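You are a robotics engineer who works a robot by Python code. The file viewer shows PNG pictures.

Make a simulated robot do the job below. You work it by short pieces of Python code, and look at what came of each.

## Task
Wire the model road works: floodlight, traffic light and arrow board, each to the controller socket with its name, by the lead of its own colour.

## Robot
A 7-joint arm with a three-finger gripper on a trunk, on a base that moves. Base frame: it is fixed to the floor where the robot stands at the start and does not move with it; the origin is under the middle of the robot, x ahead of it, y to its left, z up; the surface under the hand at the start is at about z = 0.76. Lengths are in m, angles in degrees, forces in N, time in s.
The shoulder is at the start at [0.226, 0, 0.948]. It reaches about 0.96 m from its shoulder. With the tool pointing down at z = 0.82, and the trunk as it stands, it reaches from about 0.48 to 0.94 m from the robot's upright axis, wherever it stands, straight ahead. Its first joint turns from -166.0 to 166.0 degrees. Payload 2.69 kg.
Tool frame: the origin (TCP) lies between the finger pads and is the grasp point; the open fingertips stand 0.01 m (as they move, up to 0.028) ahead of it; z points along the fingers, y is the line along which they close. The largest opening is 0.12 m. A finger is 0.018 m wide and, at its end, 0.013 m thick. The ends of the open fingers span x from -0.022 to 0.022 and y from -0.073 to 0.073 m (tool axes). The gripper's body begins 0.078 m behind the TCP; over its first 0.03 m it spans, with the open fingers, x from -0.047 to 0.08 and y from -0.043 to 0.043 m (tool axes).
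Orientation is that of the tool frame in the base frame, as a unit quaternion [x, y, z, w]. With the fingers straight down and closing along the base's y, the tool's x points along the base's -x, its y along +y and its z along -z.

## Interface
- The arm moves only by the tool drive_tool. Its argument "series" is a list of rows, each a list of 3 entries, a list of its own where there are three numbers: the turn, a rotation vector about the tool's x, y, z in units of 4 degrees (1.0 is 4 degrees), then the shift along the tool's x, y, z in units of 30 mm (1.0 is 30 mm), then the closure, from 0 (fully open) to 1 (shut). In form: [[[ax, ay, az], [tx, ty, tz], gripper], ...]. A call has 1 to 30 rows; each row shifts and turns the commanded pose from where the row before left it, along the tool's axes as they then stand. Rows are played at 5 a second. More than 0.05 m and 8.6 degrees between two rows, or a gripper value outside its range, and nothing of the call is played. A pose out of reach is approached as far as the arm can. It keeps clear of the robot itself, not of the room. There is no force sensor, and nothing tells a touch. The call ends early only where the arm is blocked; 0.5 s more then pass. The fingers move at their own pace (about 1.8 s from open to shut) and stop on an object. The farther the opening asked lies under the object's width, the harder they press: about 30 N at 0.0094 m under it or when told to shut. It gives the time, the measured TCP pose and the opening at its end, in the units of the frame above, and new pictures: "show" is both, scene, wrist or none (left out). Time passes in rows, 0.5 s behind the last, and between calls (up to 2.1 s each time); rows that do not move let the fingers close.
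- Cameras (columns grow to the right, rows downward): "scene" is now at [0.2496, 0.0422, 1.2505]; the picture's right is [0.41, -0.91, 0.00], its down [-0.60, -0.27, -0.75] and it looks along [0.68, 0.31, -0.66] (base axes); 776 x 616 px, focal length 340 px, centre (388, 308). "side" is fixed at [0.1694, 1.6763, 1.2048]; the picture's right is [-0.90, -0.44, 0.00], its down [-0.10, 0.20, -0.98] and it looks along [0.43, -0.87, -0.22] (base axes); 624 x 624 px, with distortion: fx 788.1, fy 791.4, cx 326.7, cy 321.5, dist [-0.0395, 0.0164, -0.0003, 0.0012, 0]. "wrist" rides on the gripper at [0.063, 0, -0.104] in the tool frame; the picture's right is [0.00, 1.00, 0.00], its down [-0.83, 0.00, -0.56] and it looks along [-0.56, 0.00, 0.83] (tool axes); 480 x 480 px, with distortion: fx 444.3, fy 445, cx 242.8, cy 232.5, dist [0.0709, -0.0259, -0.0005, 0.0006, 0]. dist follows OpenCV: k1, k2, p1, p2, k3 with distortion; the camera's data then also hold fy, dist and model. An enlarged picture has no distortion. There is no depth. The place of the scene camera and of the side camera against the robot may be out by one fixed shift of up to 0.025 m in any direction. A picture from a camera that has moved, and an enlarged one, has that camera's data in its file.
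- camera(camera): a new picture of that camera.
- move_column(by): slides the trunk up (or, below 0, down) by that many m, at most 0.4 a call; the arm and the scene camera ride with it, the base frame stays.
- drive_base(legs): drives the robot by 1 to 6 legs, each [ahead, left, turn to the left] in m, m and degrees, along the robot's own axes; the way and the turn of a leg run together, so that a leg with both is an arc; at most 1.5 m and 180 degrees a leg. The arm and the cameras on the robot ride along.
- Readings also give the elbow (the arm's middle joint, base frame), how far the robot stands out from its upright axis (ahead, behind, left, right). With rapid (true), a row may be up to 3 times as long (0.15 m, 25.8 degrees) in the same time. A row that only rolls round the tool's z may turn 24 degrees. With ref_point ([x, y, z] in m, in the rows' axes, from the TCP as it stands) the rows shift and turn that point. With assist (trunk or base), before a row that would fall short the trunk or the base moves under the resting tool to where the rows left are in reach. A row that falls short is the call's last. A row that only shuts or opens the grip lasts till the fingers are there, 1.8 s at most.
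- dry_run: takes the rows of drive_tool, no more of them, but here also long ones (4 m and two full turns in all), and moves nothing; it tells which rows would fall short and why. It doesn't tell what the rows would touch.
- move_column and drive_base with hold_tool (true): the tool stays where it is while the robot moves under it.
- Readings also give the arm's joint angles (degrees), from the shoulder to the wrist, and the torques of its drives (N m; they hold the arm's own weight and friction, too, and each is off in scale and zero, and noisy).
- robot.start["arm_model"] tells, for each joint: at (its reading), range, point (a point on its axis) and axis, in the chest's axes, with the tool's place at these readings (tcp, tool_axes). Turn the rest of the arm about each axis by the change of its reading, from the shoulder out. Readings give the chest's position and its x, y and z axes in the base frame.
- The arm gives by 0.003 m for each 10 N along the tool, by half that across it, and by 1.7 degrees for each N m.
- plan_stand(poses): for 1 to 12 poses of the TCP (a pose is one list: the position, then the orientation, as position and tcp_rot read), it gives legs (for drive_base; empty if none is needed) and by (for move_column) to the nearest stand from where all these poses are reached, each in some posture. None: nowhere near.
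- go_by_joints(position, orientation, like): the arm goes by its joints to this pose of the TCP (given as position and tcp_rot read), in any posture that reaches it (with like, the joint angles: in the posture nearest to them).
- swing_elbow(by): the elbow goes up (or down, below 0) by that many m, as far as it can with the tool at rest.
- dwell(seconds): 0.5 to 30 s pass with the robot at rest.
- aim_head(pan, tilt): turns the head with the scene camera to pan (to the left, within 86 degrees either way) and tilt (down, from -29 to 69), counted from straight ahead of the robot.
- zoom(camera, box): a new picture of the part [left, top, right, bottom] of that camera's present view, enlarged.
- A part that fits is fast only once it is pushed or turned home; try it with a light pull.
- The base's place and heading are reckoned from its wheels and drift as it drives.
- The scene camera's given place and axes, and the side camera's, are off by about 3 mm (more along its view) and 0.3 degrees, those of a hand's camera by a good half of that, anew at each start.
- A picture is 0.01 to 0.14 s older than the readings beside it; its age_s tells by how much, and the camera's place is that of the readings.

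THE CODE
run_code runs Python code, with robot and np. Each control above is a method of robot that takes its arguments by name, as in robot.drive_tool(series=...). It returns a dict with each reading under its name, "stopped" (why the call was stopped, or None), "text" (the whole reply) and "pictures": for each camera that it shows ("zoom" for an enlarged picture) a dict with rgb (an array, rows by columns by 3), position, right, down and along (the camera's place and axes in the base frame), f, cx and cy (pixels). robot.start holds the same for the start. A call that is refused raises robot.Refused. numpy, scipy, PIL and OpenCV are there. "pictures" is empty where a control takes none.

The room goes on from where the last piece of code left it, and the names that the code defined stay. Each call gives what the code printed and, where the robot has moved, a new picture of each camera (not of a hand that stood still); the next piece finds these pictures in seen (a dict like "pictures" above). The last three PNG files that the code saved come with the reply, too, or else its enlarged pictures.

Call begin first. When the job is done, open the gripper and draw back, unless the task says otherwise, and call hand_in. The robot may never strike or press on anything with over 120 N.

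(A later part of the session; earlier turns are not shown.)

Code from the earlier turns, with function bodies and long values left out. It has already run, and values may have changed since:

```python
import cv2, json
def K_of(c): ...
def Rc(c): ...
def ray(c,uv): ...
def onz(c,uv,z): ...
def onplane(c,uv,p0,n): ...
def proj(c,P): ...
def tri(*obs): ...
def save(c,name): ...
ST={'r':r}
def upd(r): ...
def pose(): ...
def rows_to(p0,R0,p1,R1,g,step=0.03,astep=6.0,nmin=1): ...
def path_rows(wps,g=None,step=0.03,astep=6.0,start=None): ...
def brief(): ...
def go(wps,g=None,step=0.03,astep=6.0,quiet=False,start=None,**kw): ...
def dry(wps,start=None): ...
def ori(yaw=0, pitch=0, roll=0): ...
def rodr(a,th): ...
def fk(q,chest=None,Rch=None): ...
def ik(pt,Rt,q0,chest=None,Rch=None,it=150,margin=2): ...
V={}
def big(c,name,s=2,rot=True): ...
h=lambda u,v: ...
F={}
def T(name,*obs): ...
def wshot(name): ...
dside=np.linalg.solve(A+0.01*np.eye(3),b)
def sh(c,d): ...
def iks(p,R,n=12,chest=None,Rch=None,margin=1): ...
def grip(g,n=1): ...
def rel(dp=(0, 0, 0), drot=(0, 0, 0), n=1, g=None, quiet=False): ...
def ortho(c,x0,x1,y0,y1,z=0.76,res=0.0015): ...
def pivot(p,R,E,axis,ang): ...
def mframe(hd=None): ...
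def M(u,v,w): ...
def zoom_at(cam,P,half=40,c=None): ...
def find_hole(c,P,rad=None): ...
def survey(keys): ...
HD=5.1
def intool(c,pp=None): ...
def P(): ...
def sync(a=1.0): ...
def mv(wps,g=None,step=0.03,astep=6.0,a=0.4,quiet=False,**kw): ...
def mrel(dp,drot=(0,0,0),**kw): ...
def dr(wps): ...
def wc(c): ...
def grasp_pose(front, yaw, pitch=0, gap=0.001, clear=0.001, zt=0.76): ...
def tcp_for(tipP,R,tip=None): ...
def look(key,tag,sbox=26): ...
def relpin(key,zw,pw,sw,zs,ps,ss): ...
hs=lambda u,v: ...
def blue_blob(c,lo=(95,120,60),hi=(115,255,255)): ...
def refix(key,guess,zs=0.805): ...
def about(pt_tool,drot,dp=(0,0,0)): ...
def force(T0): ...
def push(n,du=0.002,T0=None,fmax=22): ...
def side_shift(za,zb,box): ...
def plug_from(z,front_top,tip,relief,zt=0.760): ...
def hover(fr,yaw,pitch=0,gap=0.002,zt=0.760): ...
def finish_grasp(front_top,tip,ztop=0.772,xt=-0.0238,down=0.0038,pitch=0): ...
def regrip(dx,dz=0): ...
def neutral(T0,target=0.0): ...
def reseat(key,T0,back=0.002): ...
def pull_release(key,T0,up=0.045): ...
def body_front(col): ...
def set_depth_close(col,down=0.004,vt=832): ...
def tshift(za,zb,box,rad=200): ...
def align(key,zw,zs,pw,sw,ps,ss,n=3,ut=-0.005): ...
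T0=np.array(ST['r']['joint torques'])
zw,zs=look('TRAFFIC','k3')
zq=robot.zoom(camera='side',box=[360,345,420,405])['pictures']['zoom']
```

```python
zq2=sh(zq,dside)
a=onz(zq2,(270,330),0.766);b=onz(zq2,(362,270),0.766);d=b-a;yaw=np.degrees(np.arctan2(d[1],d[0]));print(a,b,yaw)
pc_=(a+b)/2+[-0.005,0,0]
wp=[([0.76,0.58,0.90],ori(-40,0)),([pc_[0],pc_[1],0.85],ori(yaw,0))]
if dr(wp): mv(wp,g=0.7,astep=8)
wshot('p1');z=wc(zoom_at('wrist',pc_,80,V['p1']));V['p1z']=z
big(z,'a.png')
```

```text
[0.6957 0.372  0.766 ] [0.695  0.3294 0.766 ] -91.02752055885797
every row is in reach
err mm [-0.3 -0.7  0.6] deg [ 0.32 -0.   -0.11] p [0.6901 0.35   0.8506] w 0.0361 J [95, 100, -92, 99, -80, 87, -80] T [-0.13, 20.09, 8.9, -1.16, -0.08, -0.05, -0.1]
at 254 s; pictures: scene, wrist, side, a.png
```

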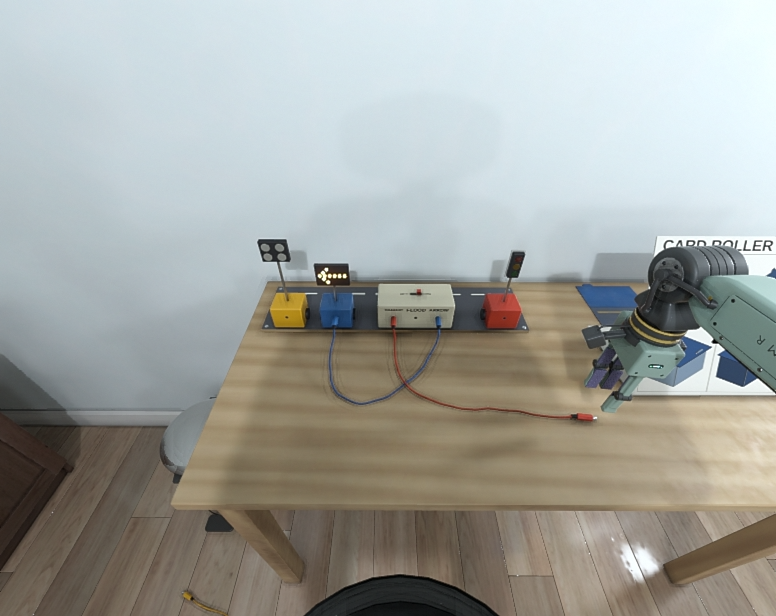

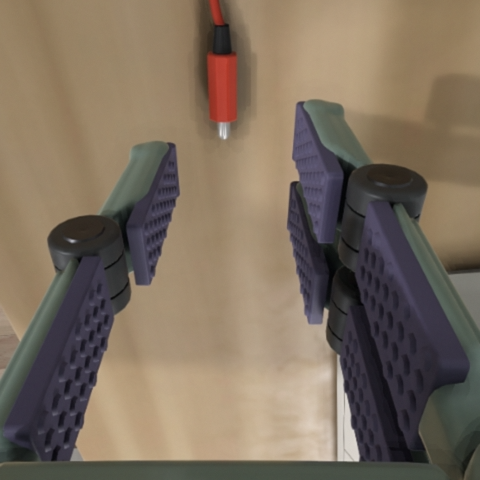

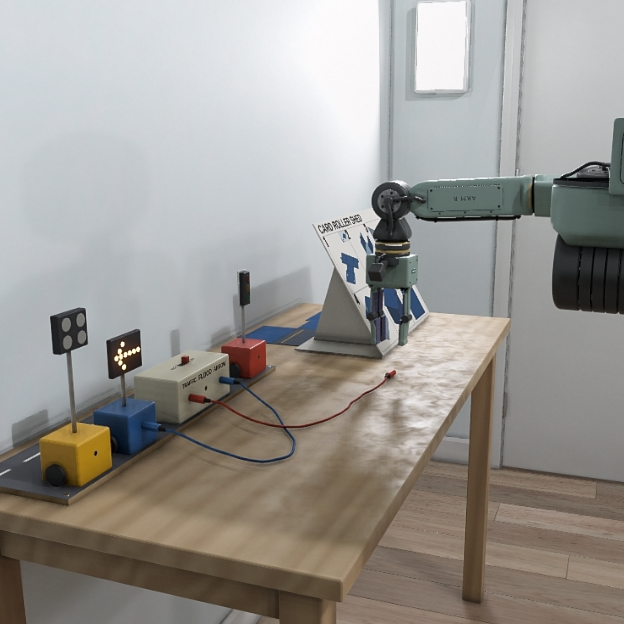

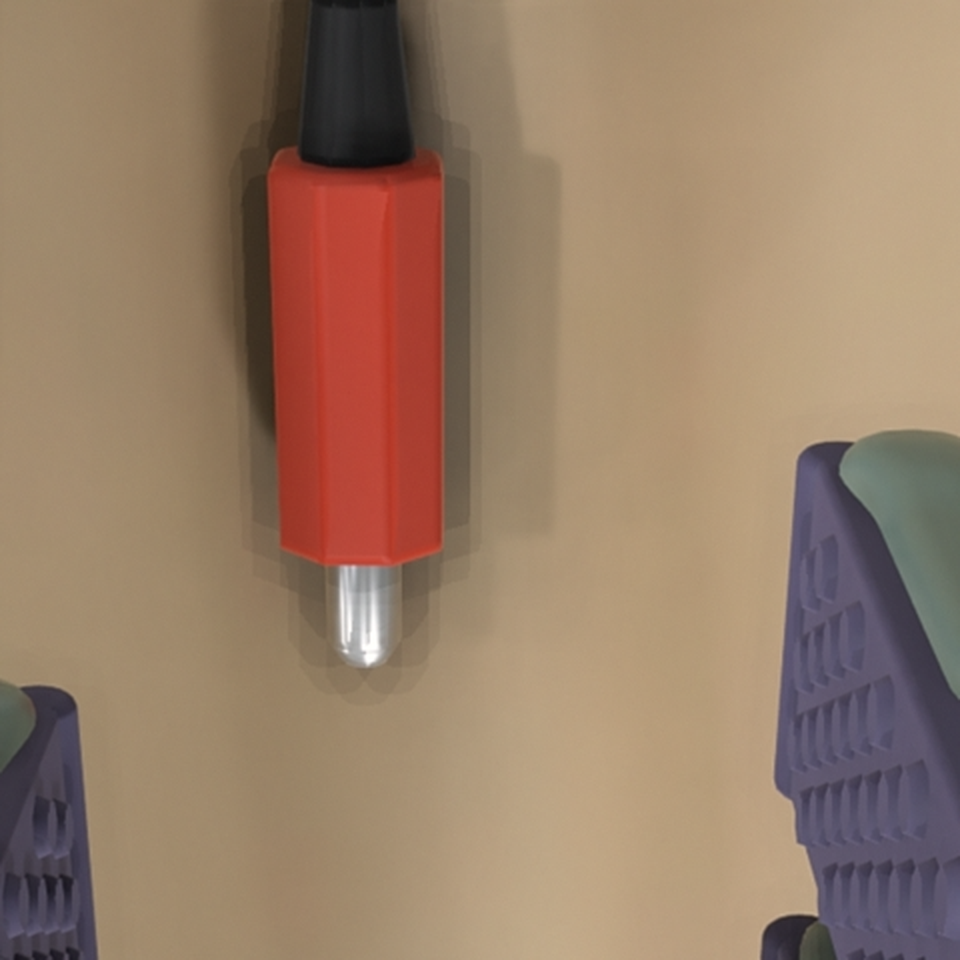

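```python
fr,yaw=plug_from(V['p1z'],(360,564),(365,668),(353,-3))
pg,Rg_=hover(fr,yaw,pitch=4)
print(body_front('red'))
set_depth_close('red',0.004,vt=803)
zs=zoom_at('side',fr-dside,30);save(zs,'b.png')
```

```text
front [0.6836 0.3467 0.766 ] yaw -91.32306102539012 len 0.046227889191794616 pin 0.01017119740559543
err mm [-0.2 -2.2 -1. ] deg [-0.38  0.12 -0.06] p [0.684  0.3704 0.8115] w 0.0259 J [94, 100, -96, 105, -86, 83, -72] T [-0.43, 18.21, 8.46, -1.45, -0.14, -0.12, -0.22]
err mm [ 0.8  2.2 -1.1] deg [-0.21  0.28  0.1 ] p [0.685  0.3748 0.7934] w 0.0259 J [94, 98, -98, 105, -88, 82, -72] T [0.34, 18.81, 8.99, -0.56, -0.21, -0.04, -0.16]
(np.float64(479.6373360938578), np.int64(761))
err mm [-0.3  0.   1.1] deg [-0.13  0.01  0.06] p [0.6842 0.3735 0.7911] w 0.0259 J [94, 98, -98, 105, -88, 82, -72] T [0.24, 18.5, 8.83, -0.75, -0.22, -0.02, -0.14]
front px 483 799 dx 0.3 dy -0.1
width 0.0123 (np.float64(486.4297168201979), np.int64(799)) [0.6843 0.3735 0.791 ]
at 258 s; pictures: scene, wrist, side, a.png, b.png
```

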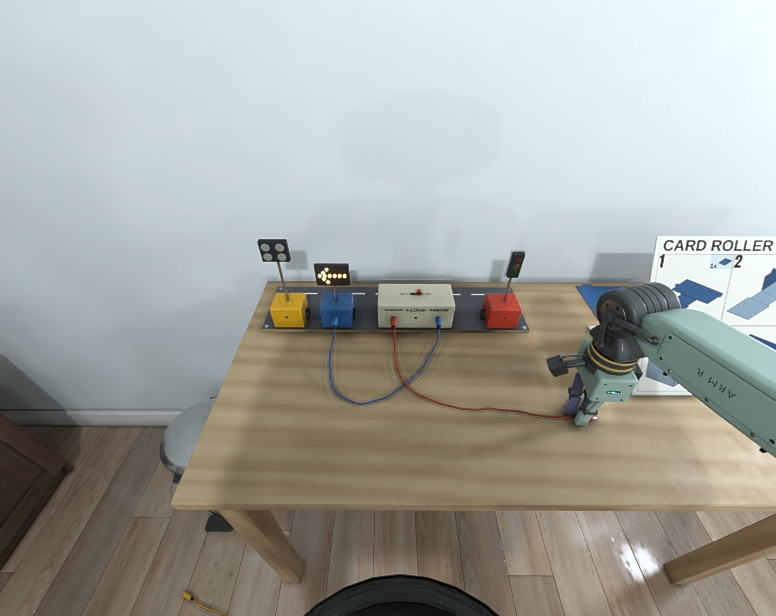

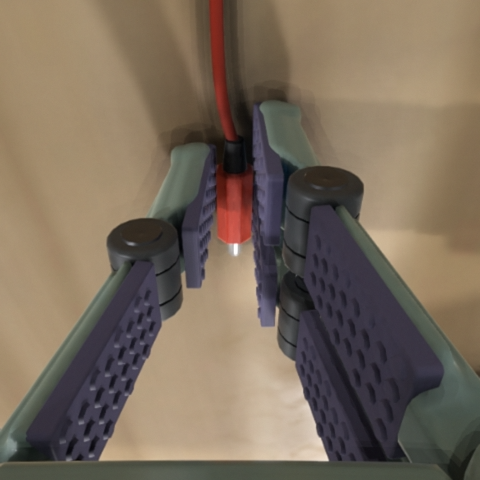

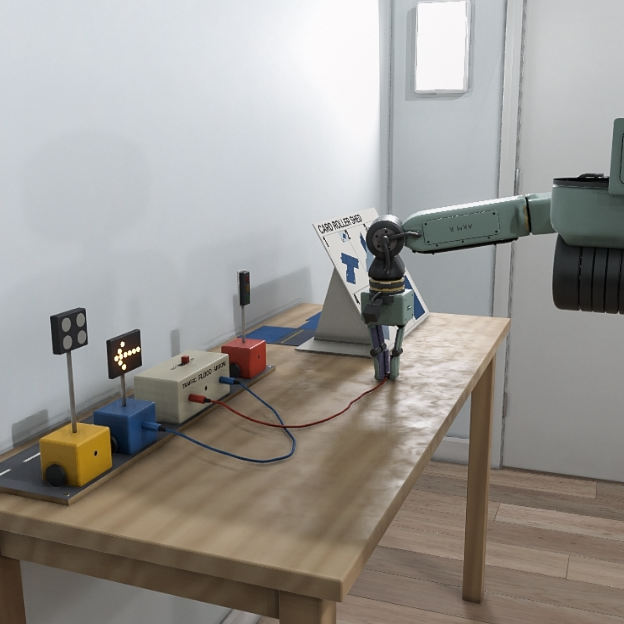

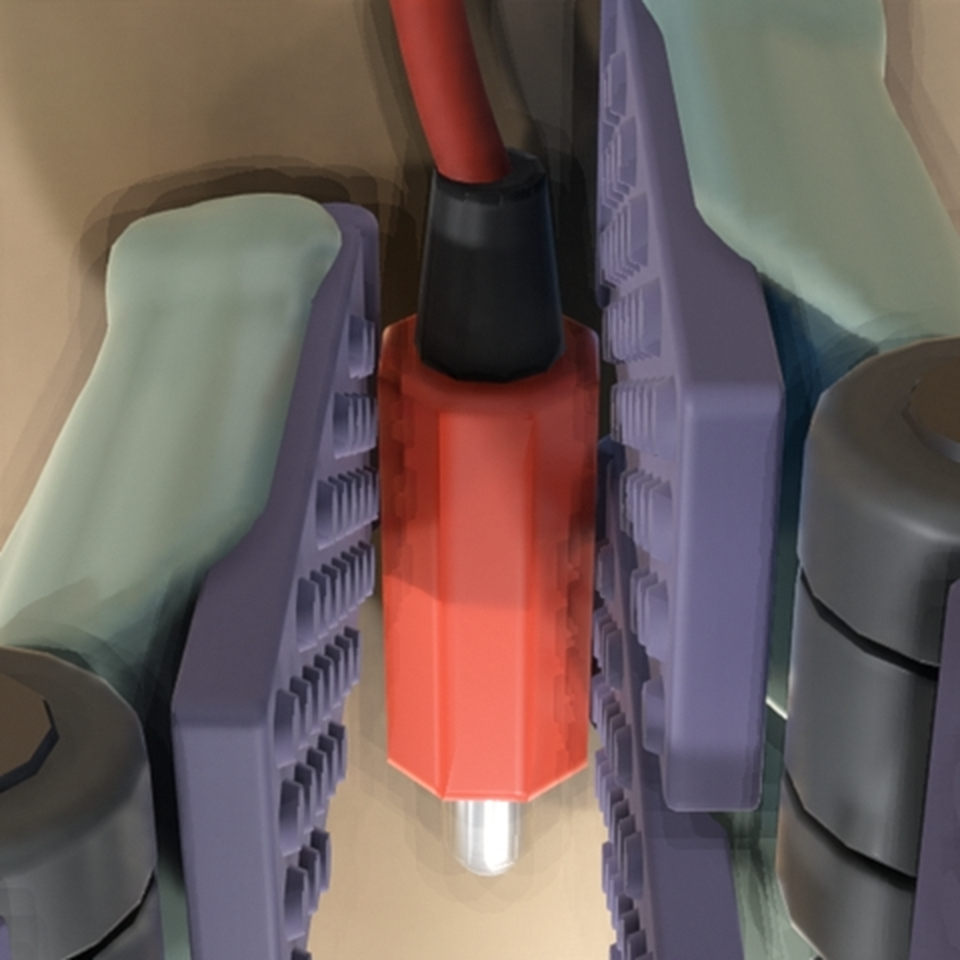

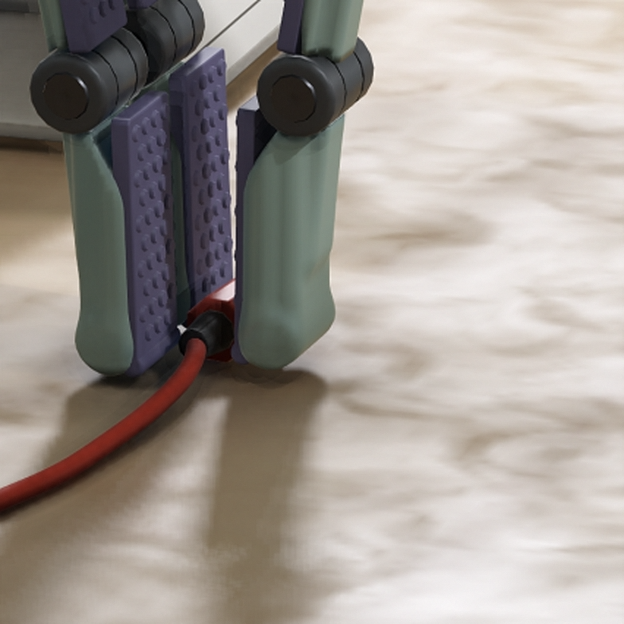

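```python
mrel([0,0,0.045],step=0.015)
Rin=ori(HD,6.0)
TIP=np.array([-0.033,0.0,0.0255])
R_0=np.array([0.9019,0.4806+0.0022,0.805])+(F['TRAFFIC']-np.array([0.8778,0.7288+0.0022,0.805]))+[-0.001,0,0]
wp=[([0.74,0.41,0.84],ori(-50,4)),([0.79,0.46,0.835],ori(-10,5)),(tcp_for(R_0+M(-0.035,0,0.0),Rin),Rin)]
dr(wp+[(tcp_for(R_0+M(0.015,0,0.0),Rin),Rin)])
if dr(wp): 
    mv(wp,step=0.015,astep=5)
    refix('red',R_0)
    mv([(tcp_for(F['red']+M(-0.007,0,0),Rin),Rin)],step=0.008)
    zw,zs=look('red','k1')
    z=zoom_at('side',F['red']+M(0,0,0.08)-dside,65);save(z,'c.png')
```

```text
err mm [0.2 0.2 1. ] deg [-0.02 -0.08  0.05] p [0.6847 0.3737 0.8363] w 0.0123 J [94, 101, -94, 105, -84, 85, -73] T [-0.35, 18.54, 8.63, -1.46, -0.14, 0.13, -0.11]
every row is in reach
every row is in reach
err mm [0.6 0.2 1.3] deg [ 0.1  -0.19 -0.28] p [0.8266 0.4727 0.8282] w 0.0123 J [74, 95, -92, 91, -86, 82, -162] T [0.52, 21.21, 9.43, -0.53, -0.15, -0.24, -0.14]
red (np.float64(253.03643354082755), np.float64(257.4516660563896)) [0.8973 0.4795 0.805 ] shift [1.1075 0.7752 0.    ]
err mm [-1.  -2.7 -1.3] deg [ 0.08 -0.19  0.07] p [0.854  0.4731 0.8256] w 0.0123 J [69, 95, -92, 84, -86, 82, -164] T [0.61, 22.76, 9.21, -0.36, -0.15, -0.28, -0.12]
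at 265 s; pictures: scene, wrist, side, a.png, b.png, c.png
```

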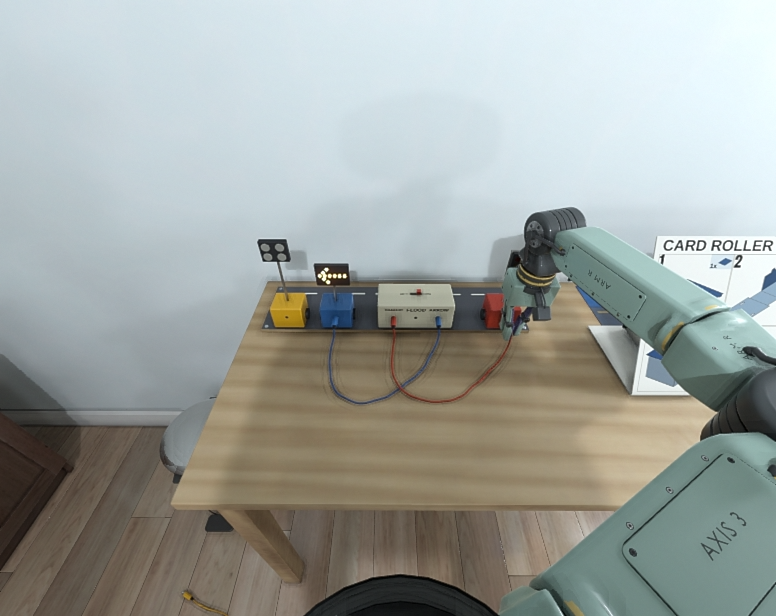

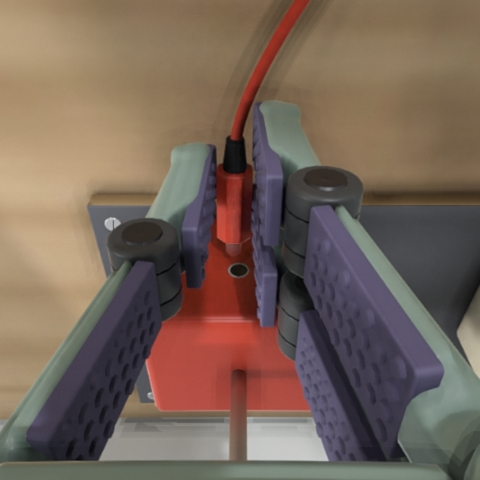

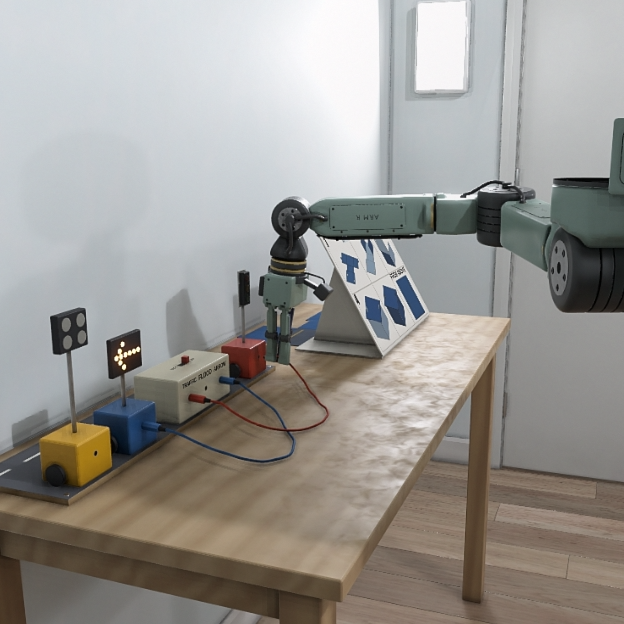

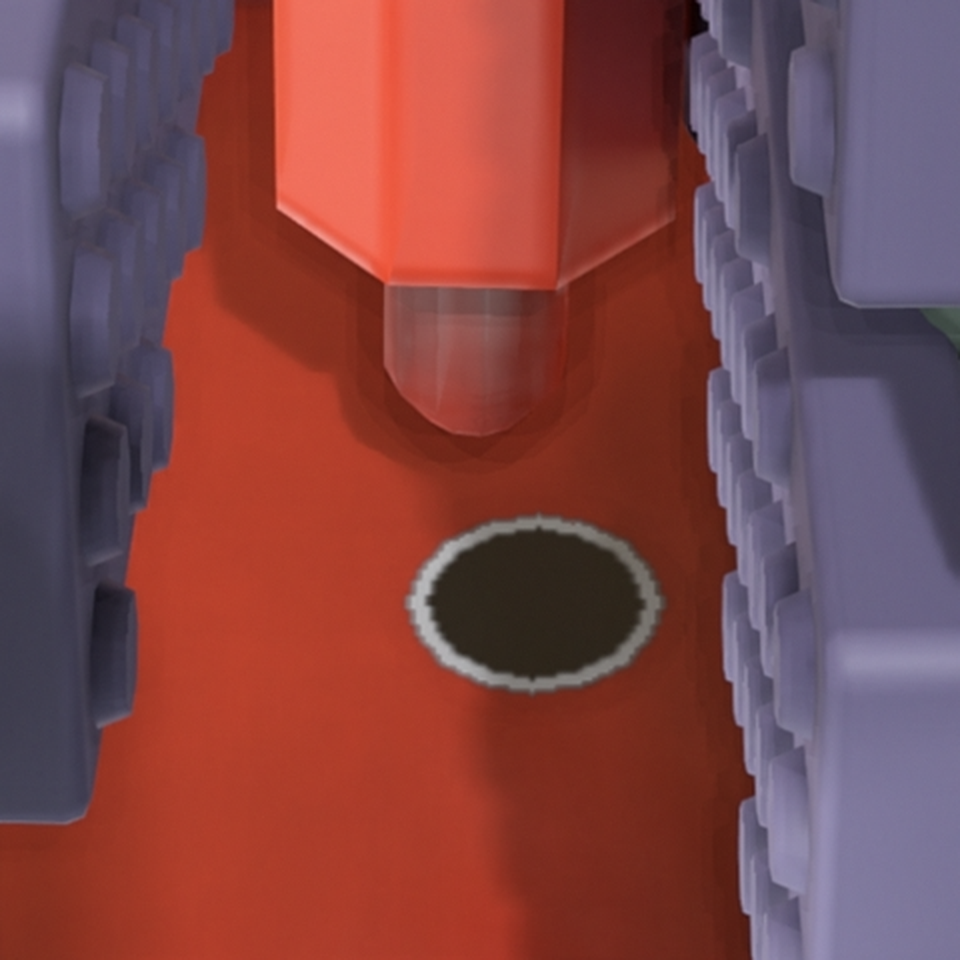

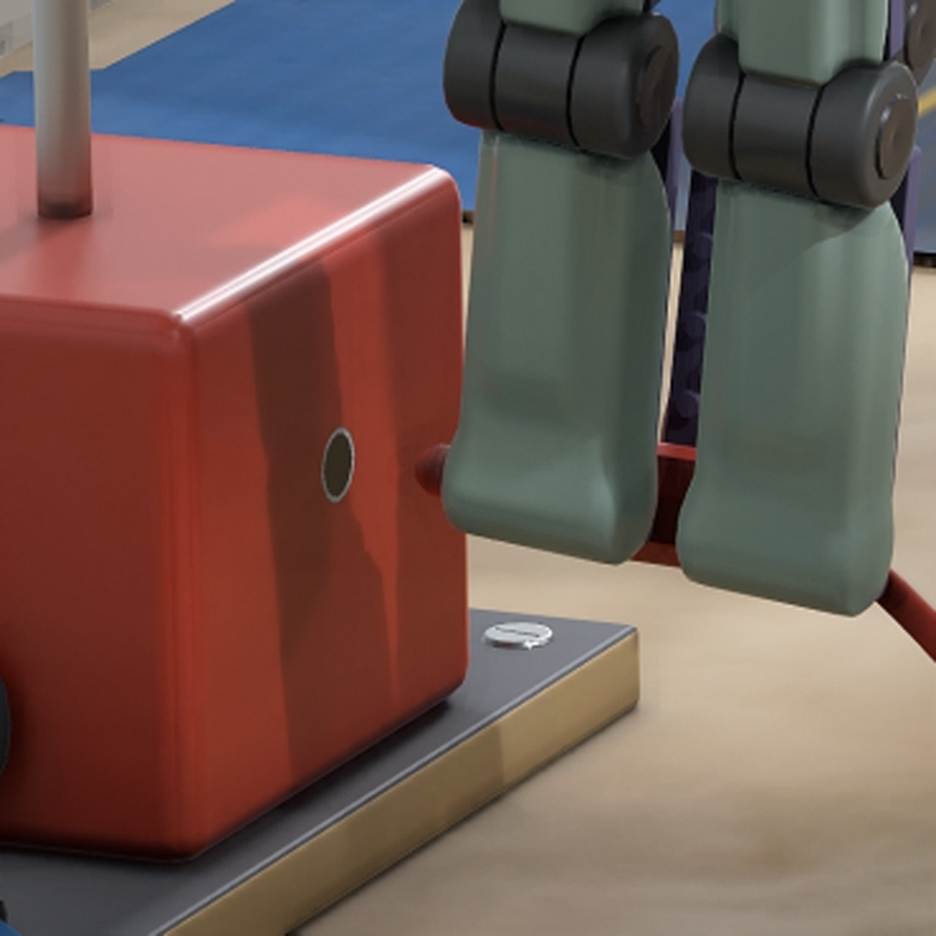

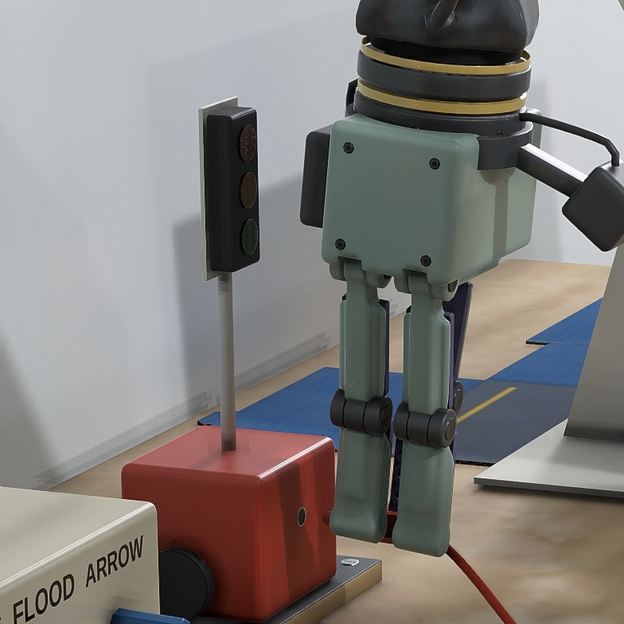

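```python
d=align('red',zw,zs,(476,345),(536,604),(442,470),(338,465))
```

```text
pin centre rel. socket u,v,w mm [-10.9094  -1.8035   0.1033] res [0.01 0.01]
shifts [-56 -72] 0.93 [-46   2] 0.85
pin centre rel. socket u,v,w mm [-4.7501  1.6076  0.0416] res [0.01 0.01]
shifts [-17 -82] 0.95 [-44  -3] 0.84
pin centre rel. socket u,v,w mm [-3.9706 -0.7563  0.1304] res [0.03 0.03]
shifts [-22 -82] 0.94 [-45  -2] 0.84
pin centre rel. socket u,v,w mm [-3.9301 -0.4564  0.0561] res [0.01 0.01]
at 267 s; pictures: scene, wrist, side, a.png, b.png
```

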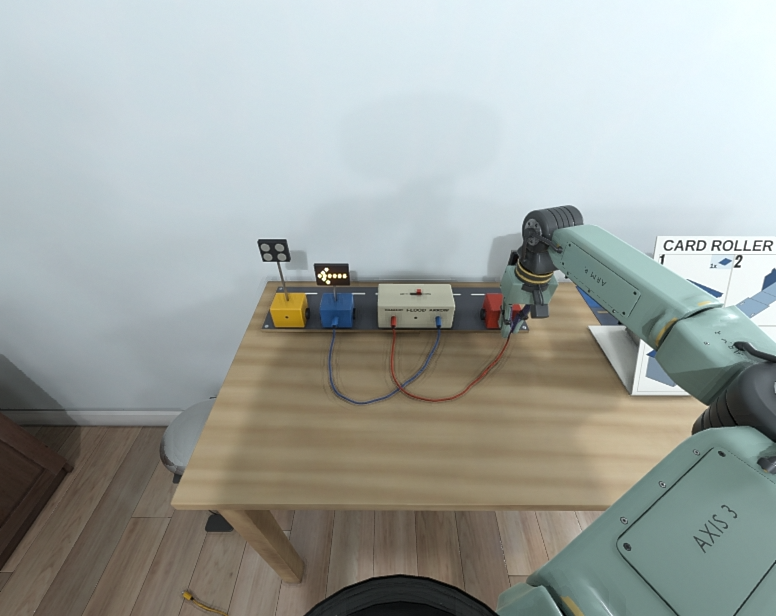

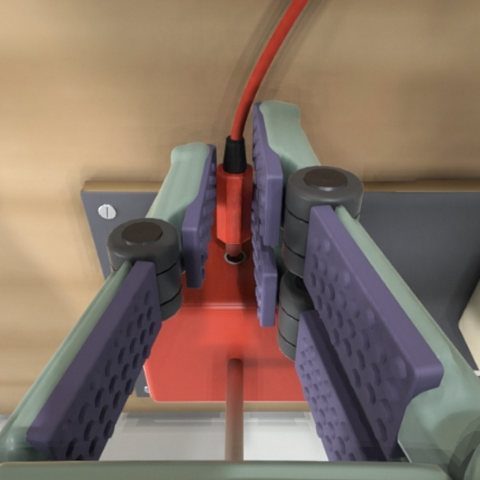

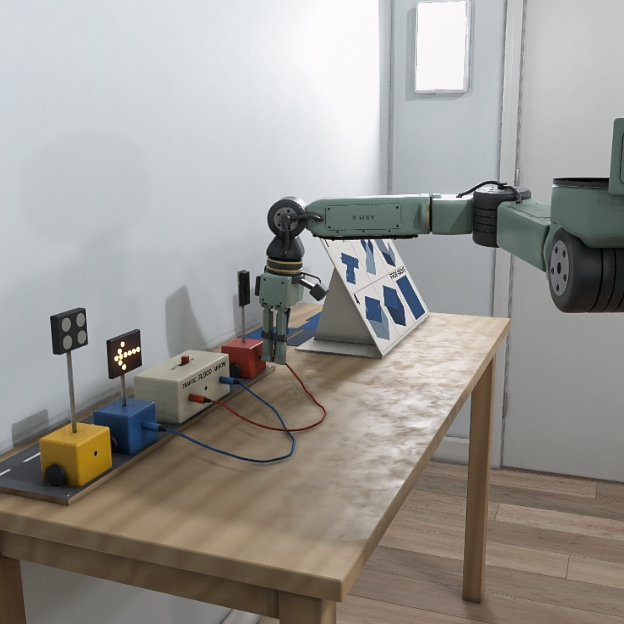

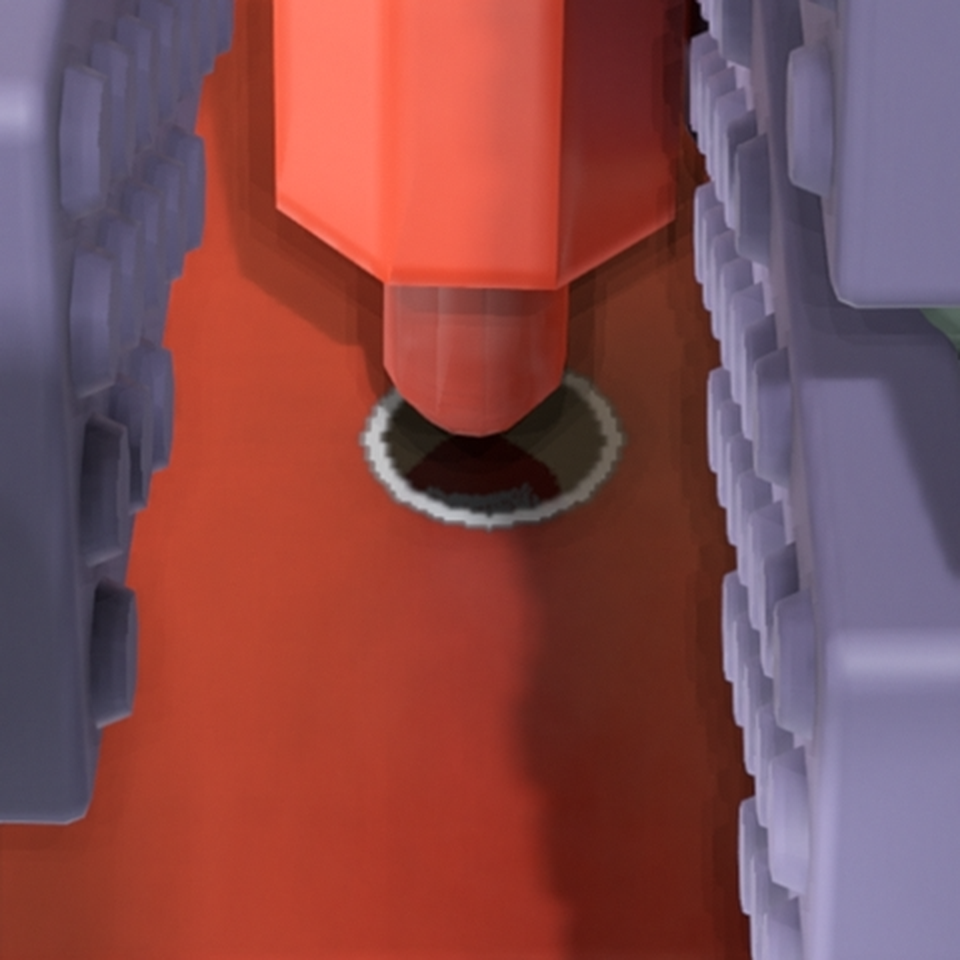

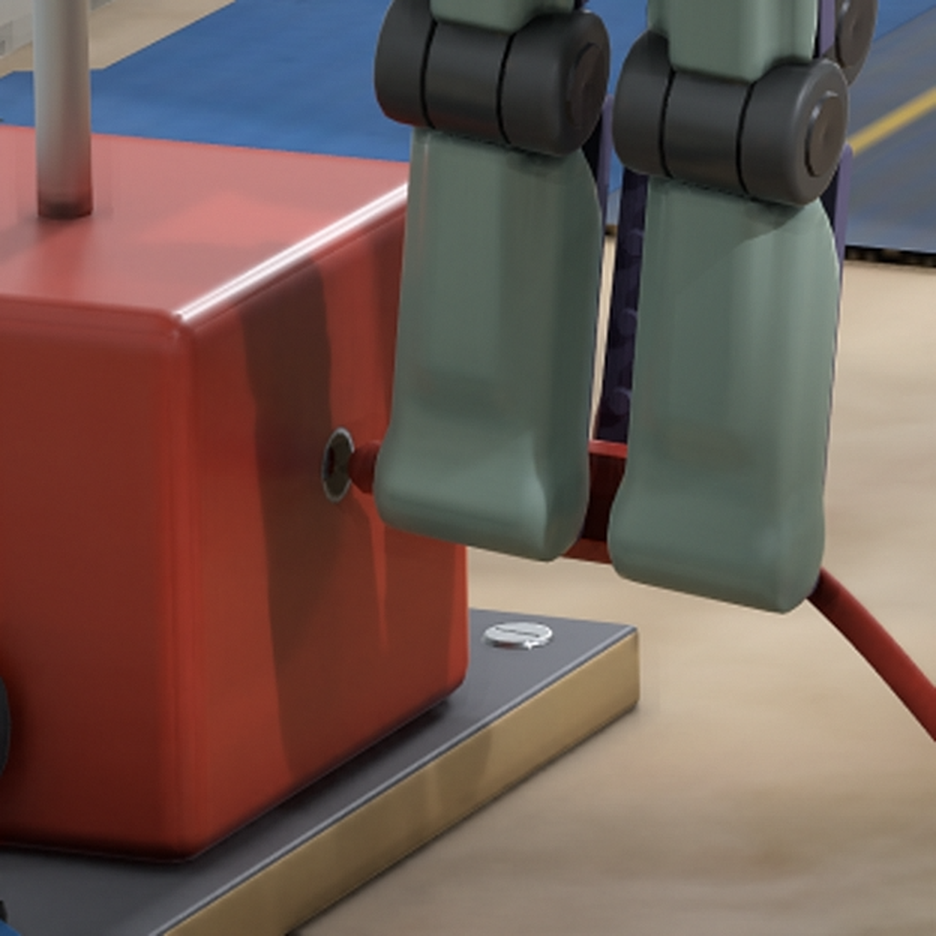

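```python
T0=np.array(ST['r']['joint torques'])
mrel(M(0,0.0003,0),a=0,quiet=True)
push(10,0.002,T0,fmax=14)
zw,zs=look('red','k3')
z=zoom_at('side',F['red']+M(0,0,0.08)-dside,65);save(z,'c.png')
```

```text
0 lag uvw [0.  0.1 0.5] F [ 0.5  0.8 -0.8] w 0.0123 rot [ 0.  -0.1  0. ]
1 lag uvw [-1.3 -0.6  0.9] F [ 2.   0.2 -0.5] w 0.0123 rot [ 0.  -0.1  0. ]
2 lag uvw [-1.   0.3  1.2] F [ 4.1 -0.3 -0.7] w 0.0123 rot [ 0. -0.  0.]
3 lag uvw [-2.  -0.5 -0. ] F [ 6.3 -0.5 -1.9] w 0.0123 rot [0.2 0.  0. ]
4 lag uvw [-4.3  0.9  1.4] F [ 8.5 -0.4 -2.4] w 0.0123 rot [0.1 0.1 0.2]
5 lag uvw [-2.9  1.4  1.1] F [ 8.9 -0.  -2.8] w 0.0123 rot [0.  0.2 0. ]
6 lag uvw [-3.   1.9  0.3] F [ 8.5  1.3 -2.4] w 0.0123 rot [ 0.   0.2 -0.1]
7 lag uvw [-5.1 -0.5  0.6] F [13.2  0.8 -3.4] w 0.0123 rot [-0.2  0.4 -0.1]
8 lag uvw [-6.8 -0.5  0.8] F [16.6  0.5 -1.6] w 0.0123 rot [-0.1  0.9 -0.1]
at 272 s; pictures: scene, wrist, side, a.png, b.png, c.png
```

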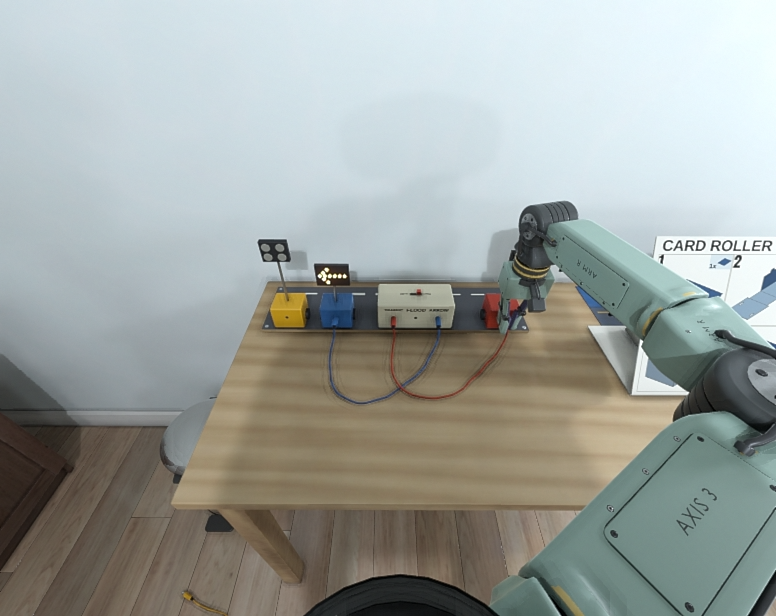

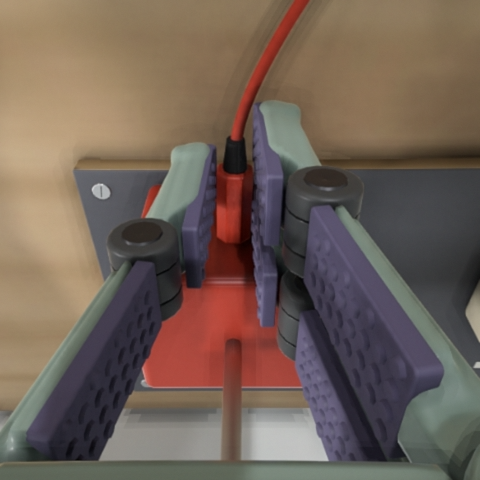

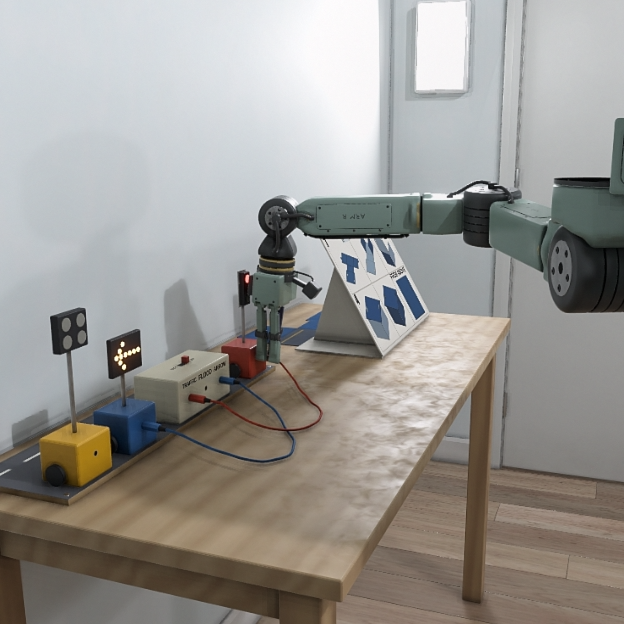

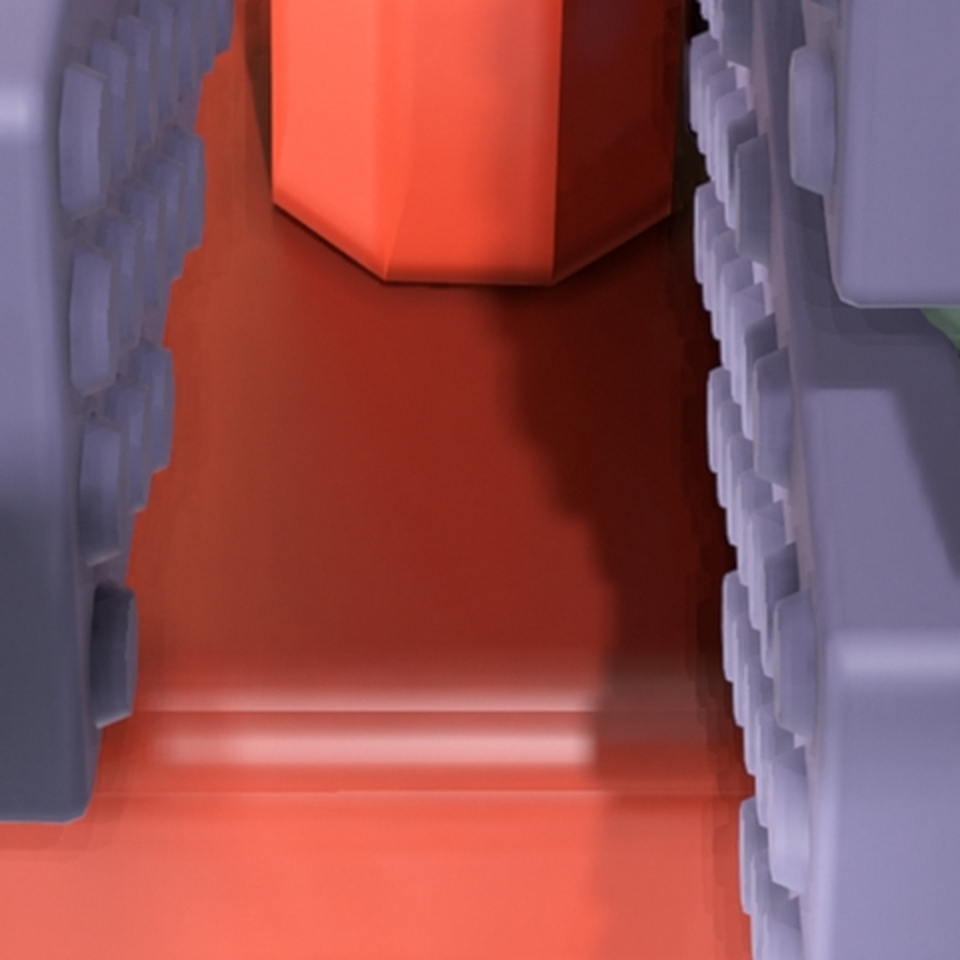

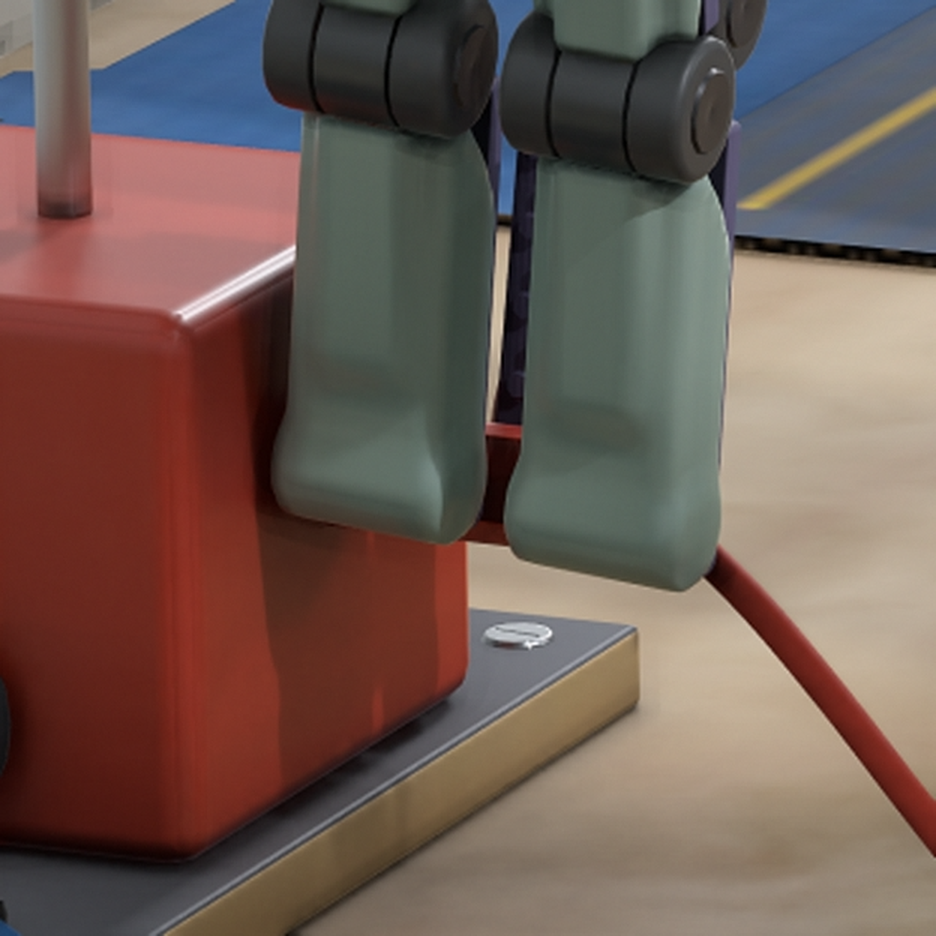

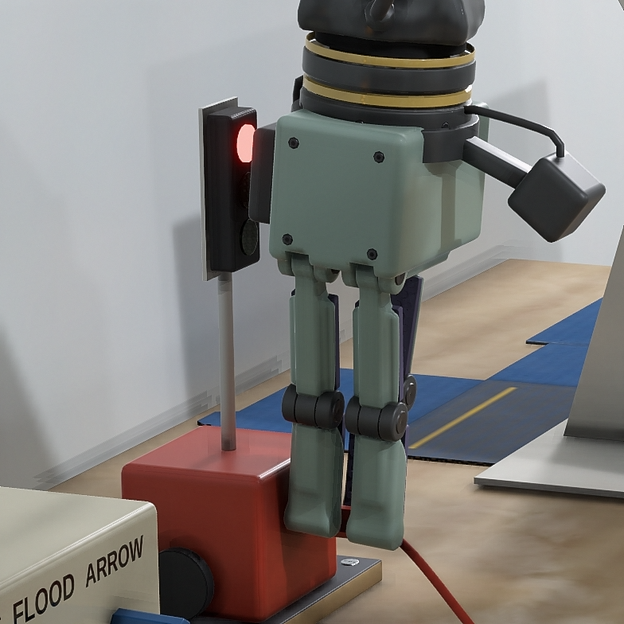

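```python
pull_release('red',T0)
wp=[([0.76,0.55,0.98],ori(-5,5)),([0.66,0.70,1.05],ori(0,0))]
if dr(wp): mv(wp,g=0.7)
```

```text
F [-4.6  1.1  1. ]
finger shift under pull, px (1, 4, 0.99)
F [ 2.3  0.1 -0.9]
err mm [ 0.2 -0.9 -0.2] deg [-0.18  0.1  -0.09] p [0.8275 0.4726 0.8749] w 0.0238 J [73, 99, -89, 90, -83, 86, -162] T [-0.4, 21.01, 8.95, -1.4, 0.04, -0.05, -0.23]
every row is in reach
err mm [-0.2  0.8 -0.5] deg [-0.23 -0.11  0.  ] p [0.6598 0.7008 1.0495] w 0.036 J [68, 115, -65, 115, -57, 100, -119] T [-0.25, 12.82, 7.0, -4.35, 0.07, 0.11, -0.16]
at 280 s; pictures: scene, wrist, side, b.png, a.png
```

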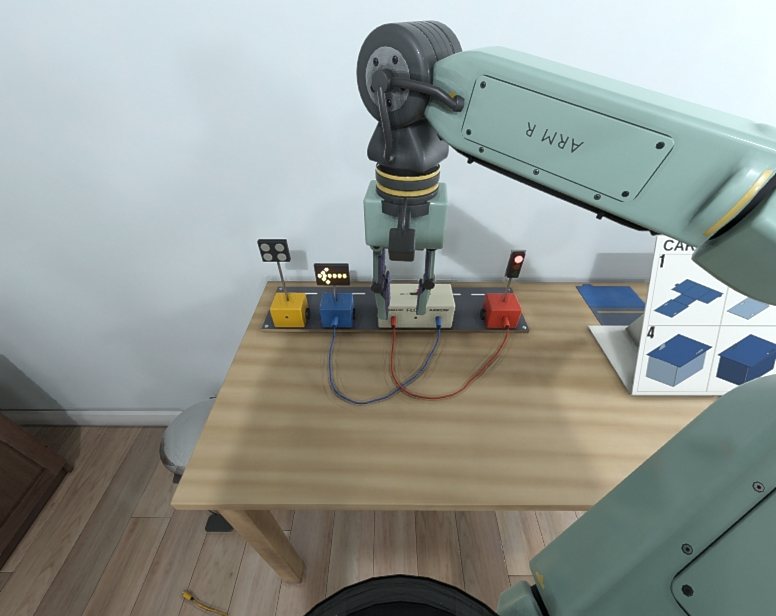

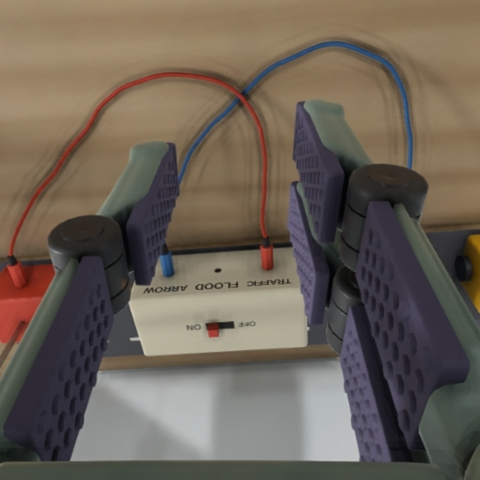

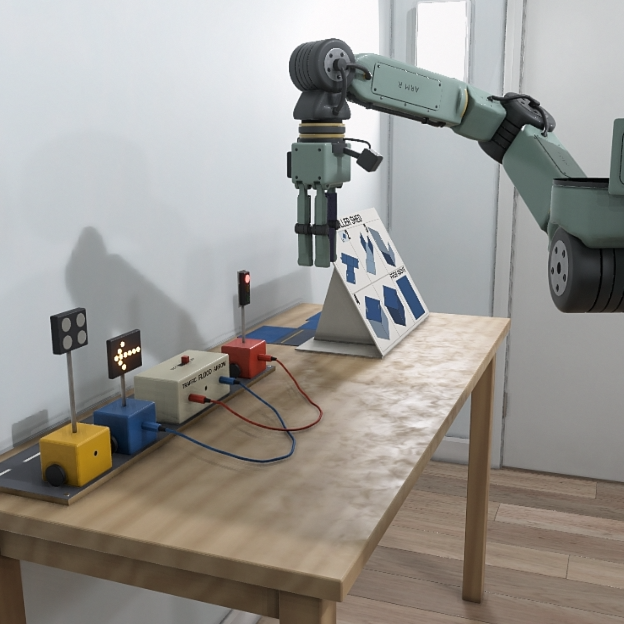

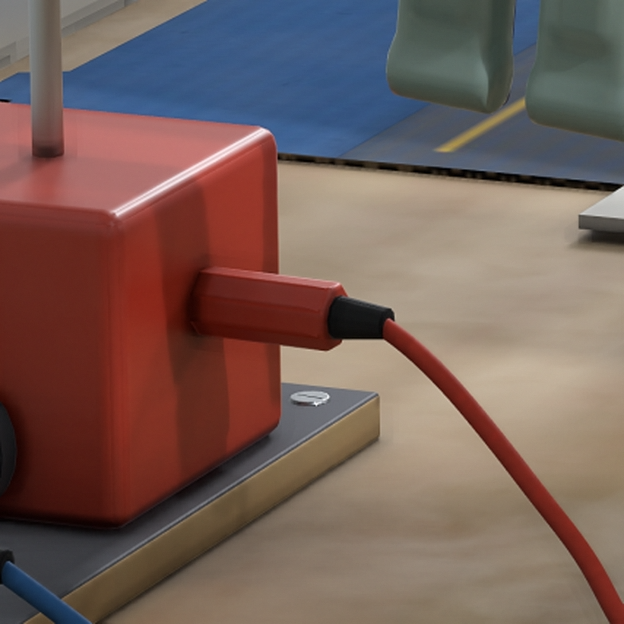

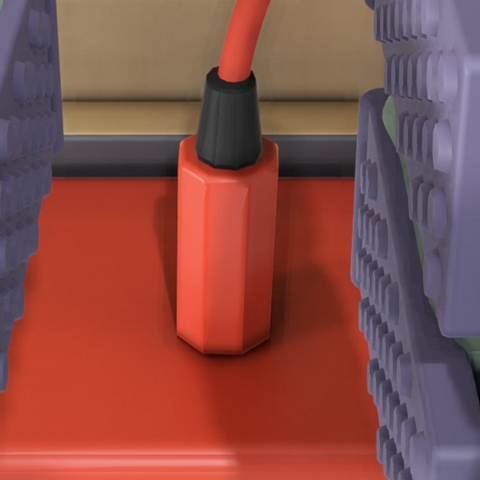

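```python
BASE_B=ST['r']['robot x, y, heading'];print(BASE_B)
wp=[([0.58,0.95,1.03],ori(-20,0)),([0.40,1.13,1.0],ori(-60,-15))]
if dr(wp): mv(wp,g=0.0)
wshot('f1');big(V['f1'],'a.png')
```

```text
[0.0645, 0.6582, 5.8]
every row is in reach
err mm [-0.4 -1.5  1.4] deg [-0.02  0.28 -0.13] p [0.3996 1.1285 1.0014] w 0.1196 J [-4, 109, -73, 112, -67, 83, 6] T [0.23, 15.82, 8.38, -3.31, -0.23, -0.52, -0.17]
at 284 s; pictures: scene, wrist, side, a.png
```

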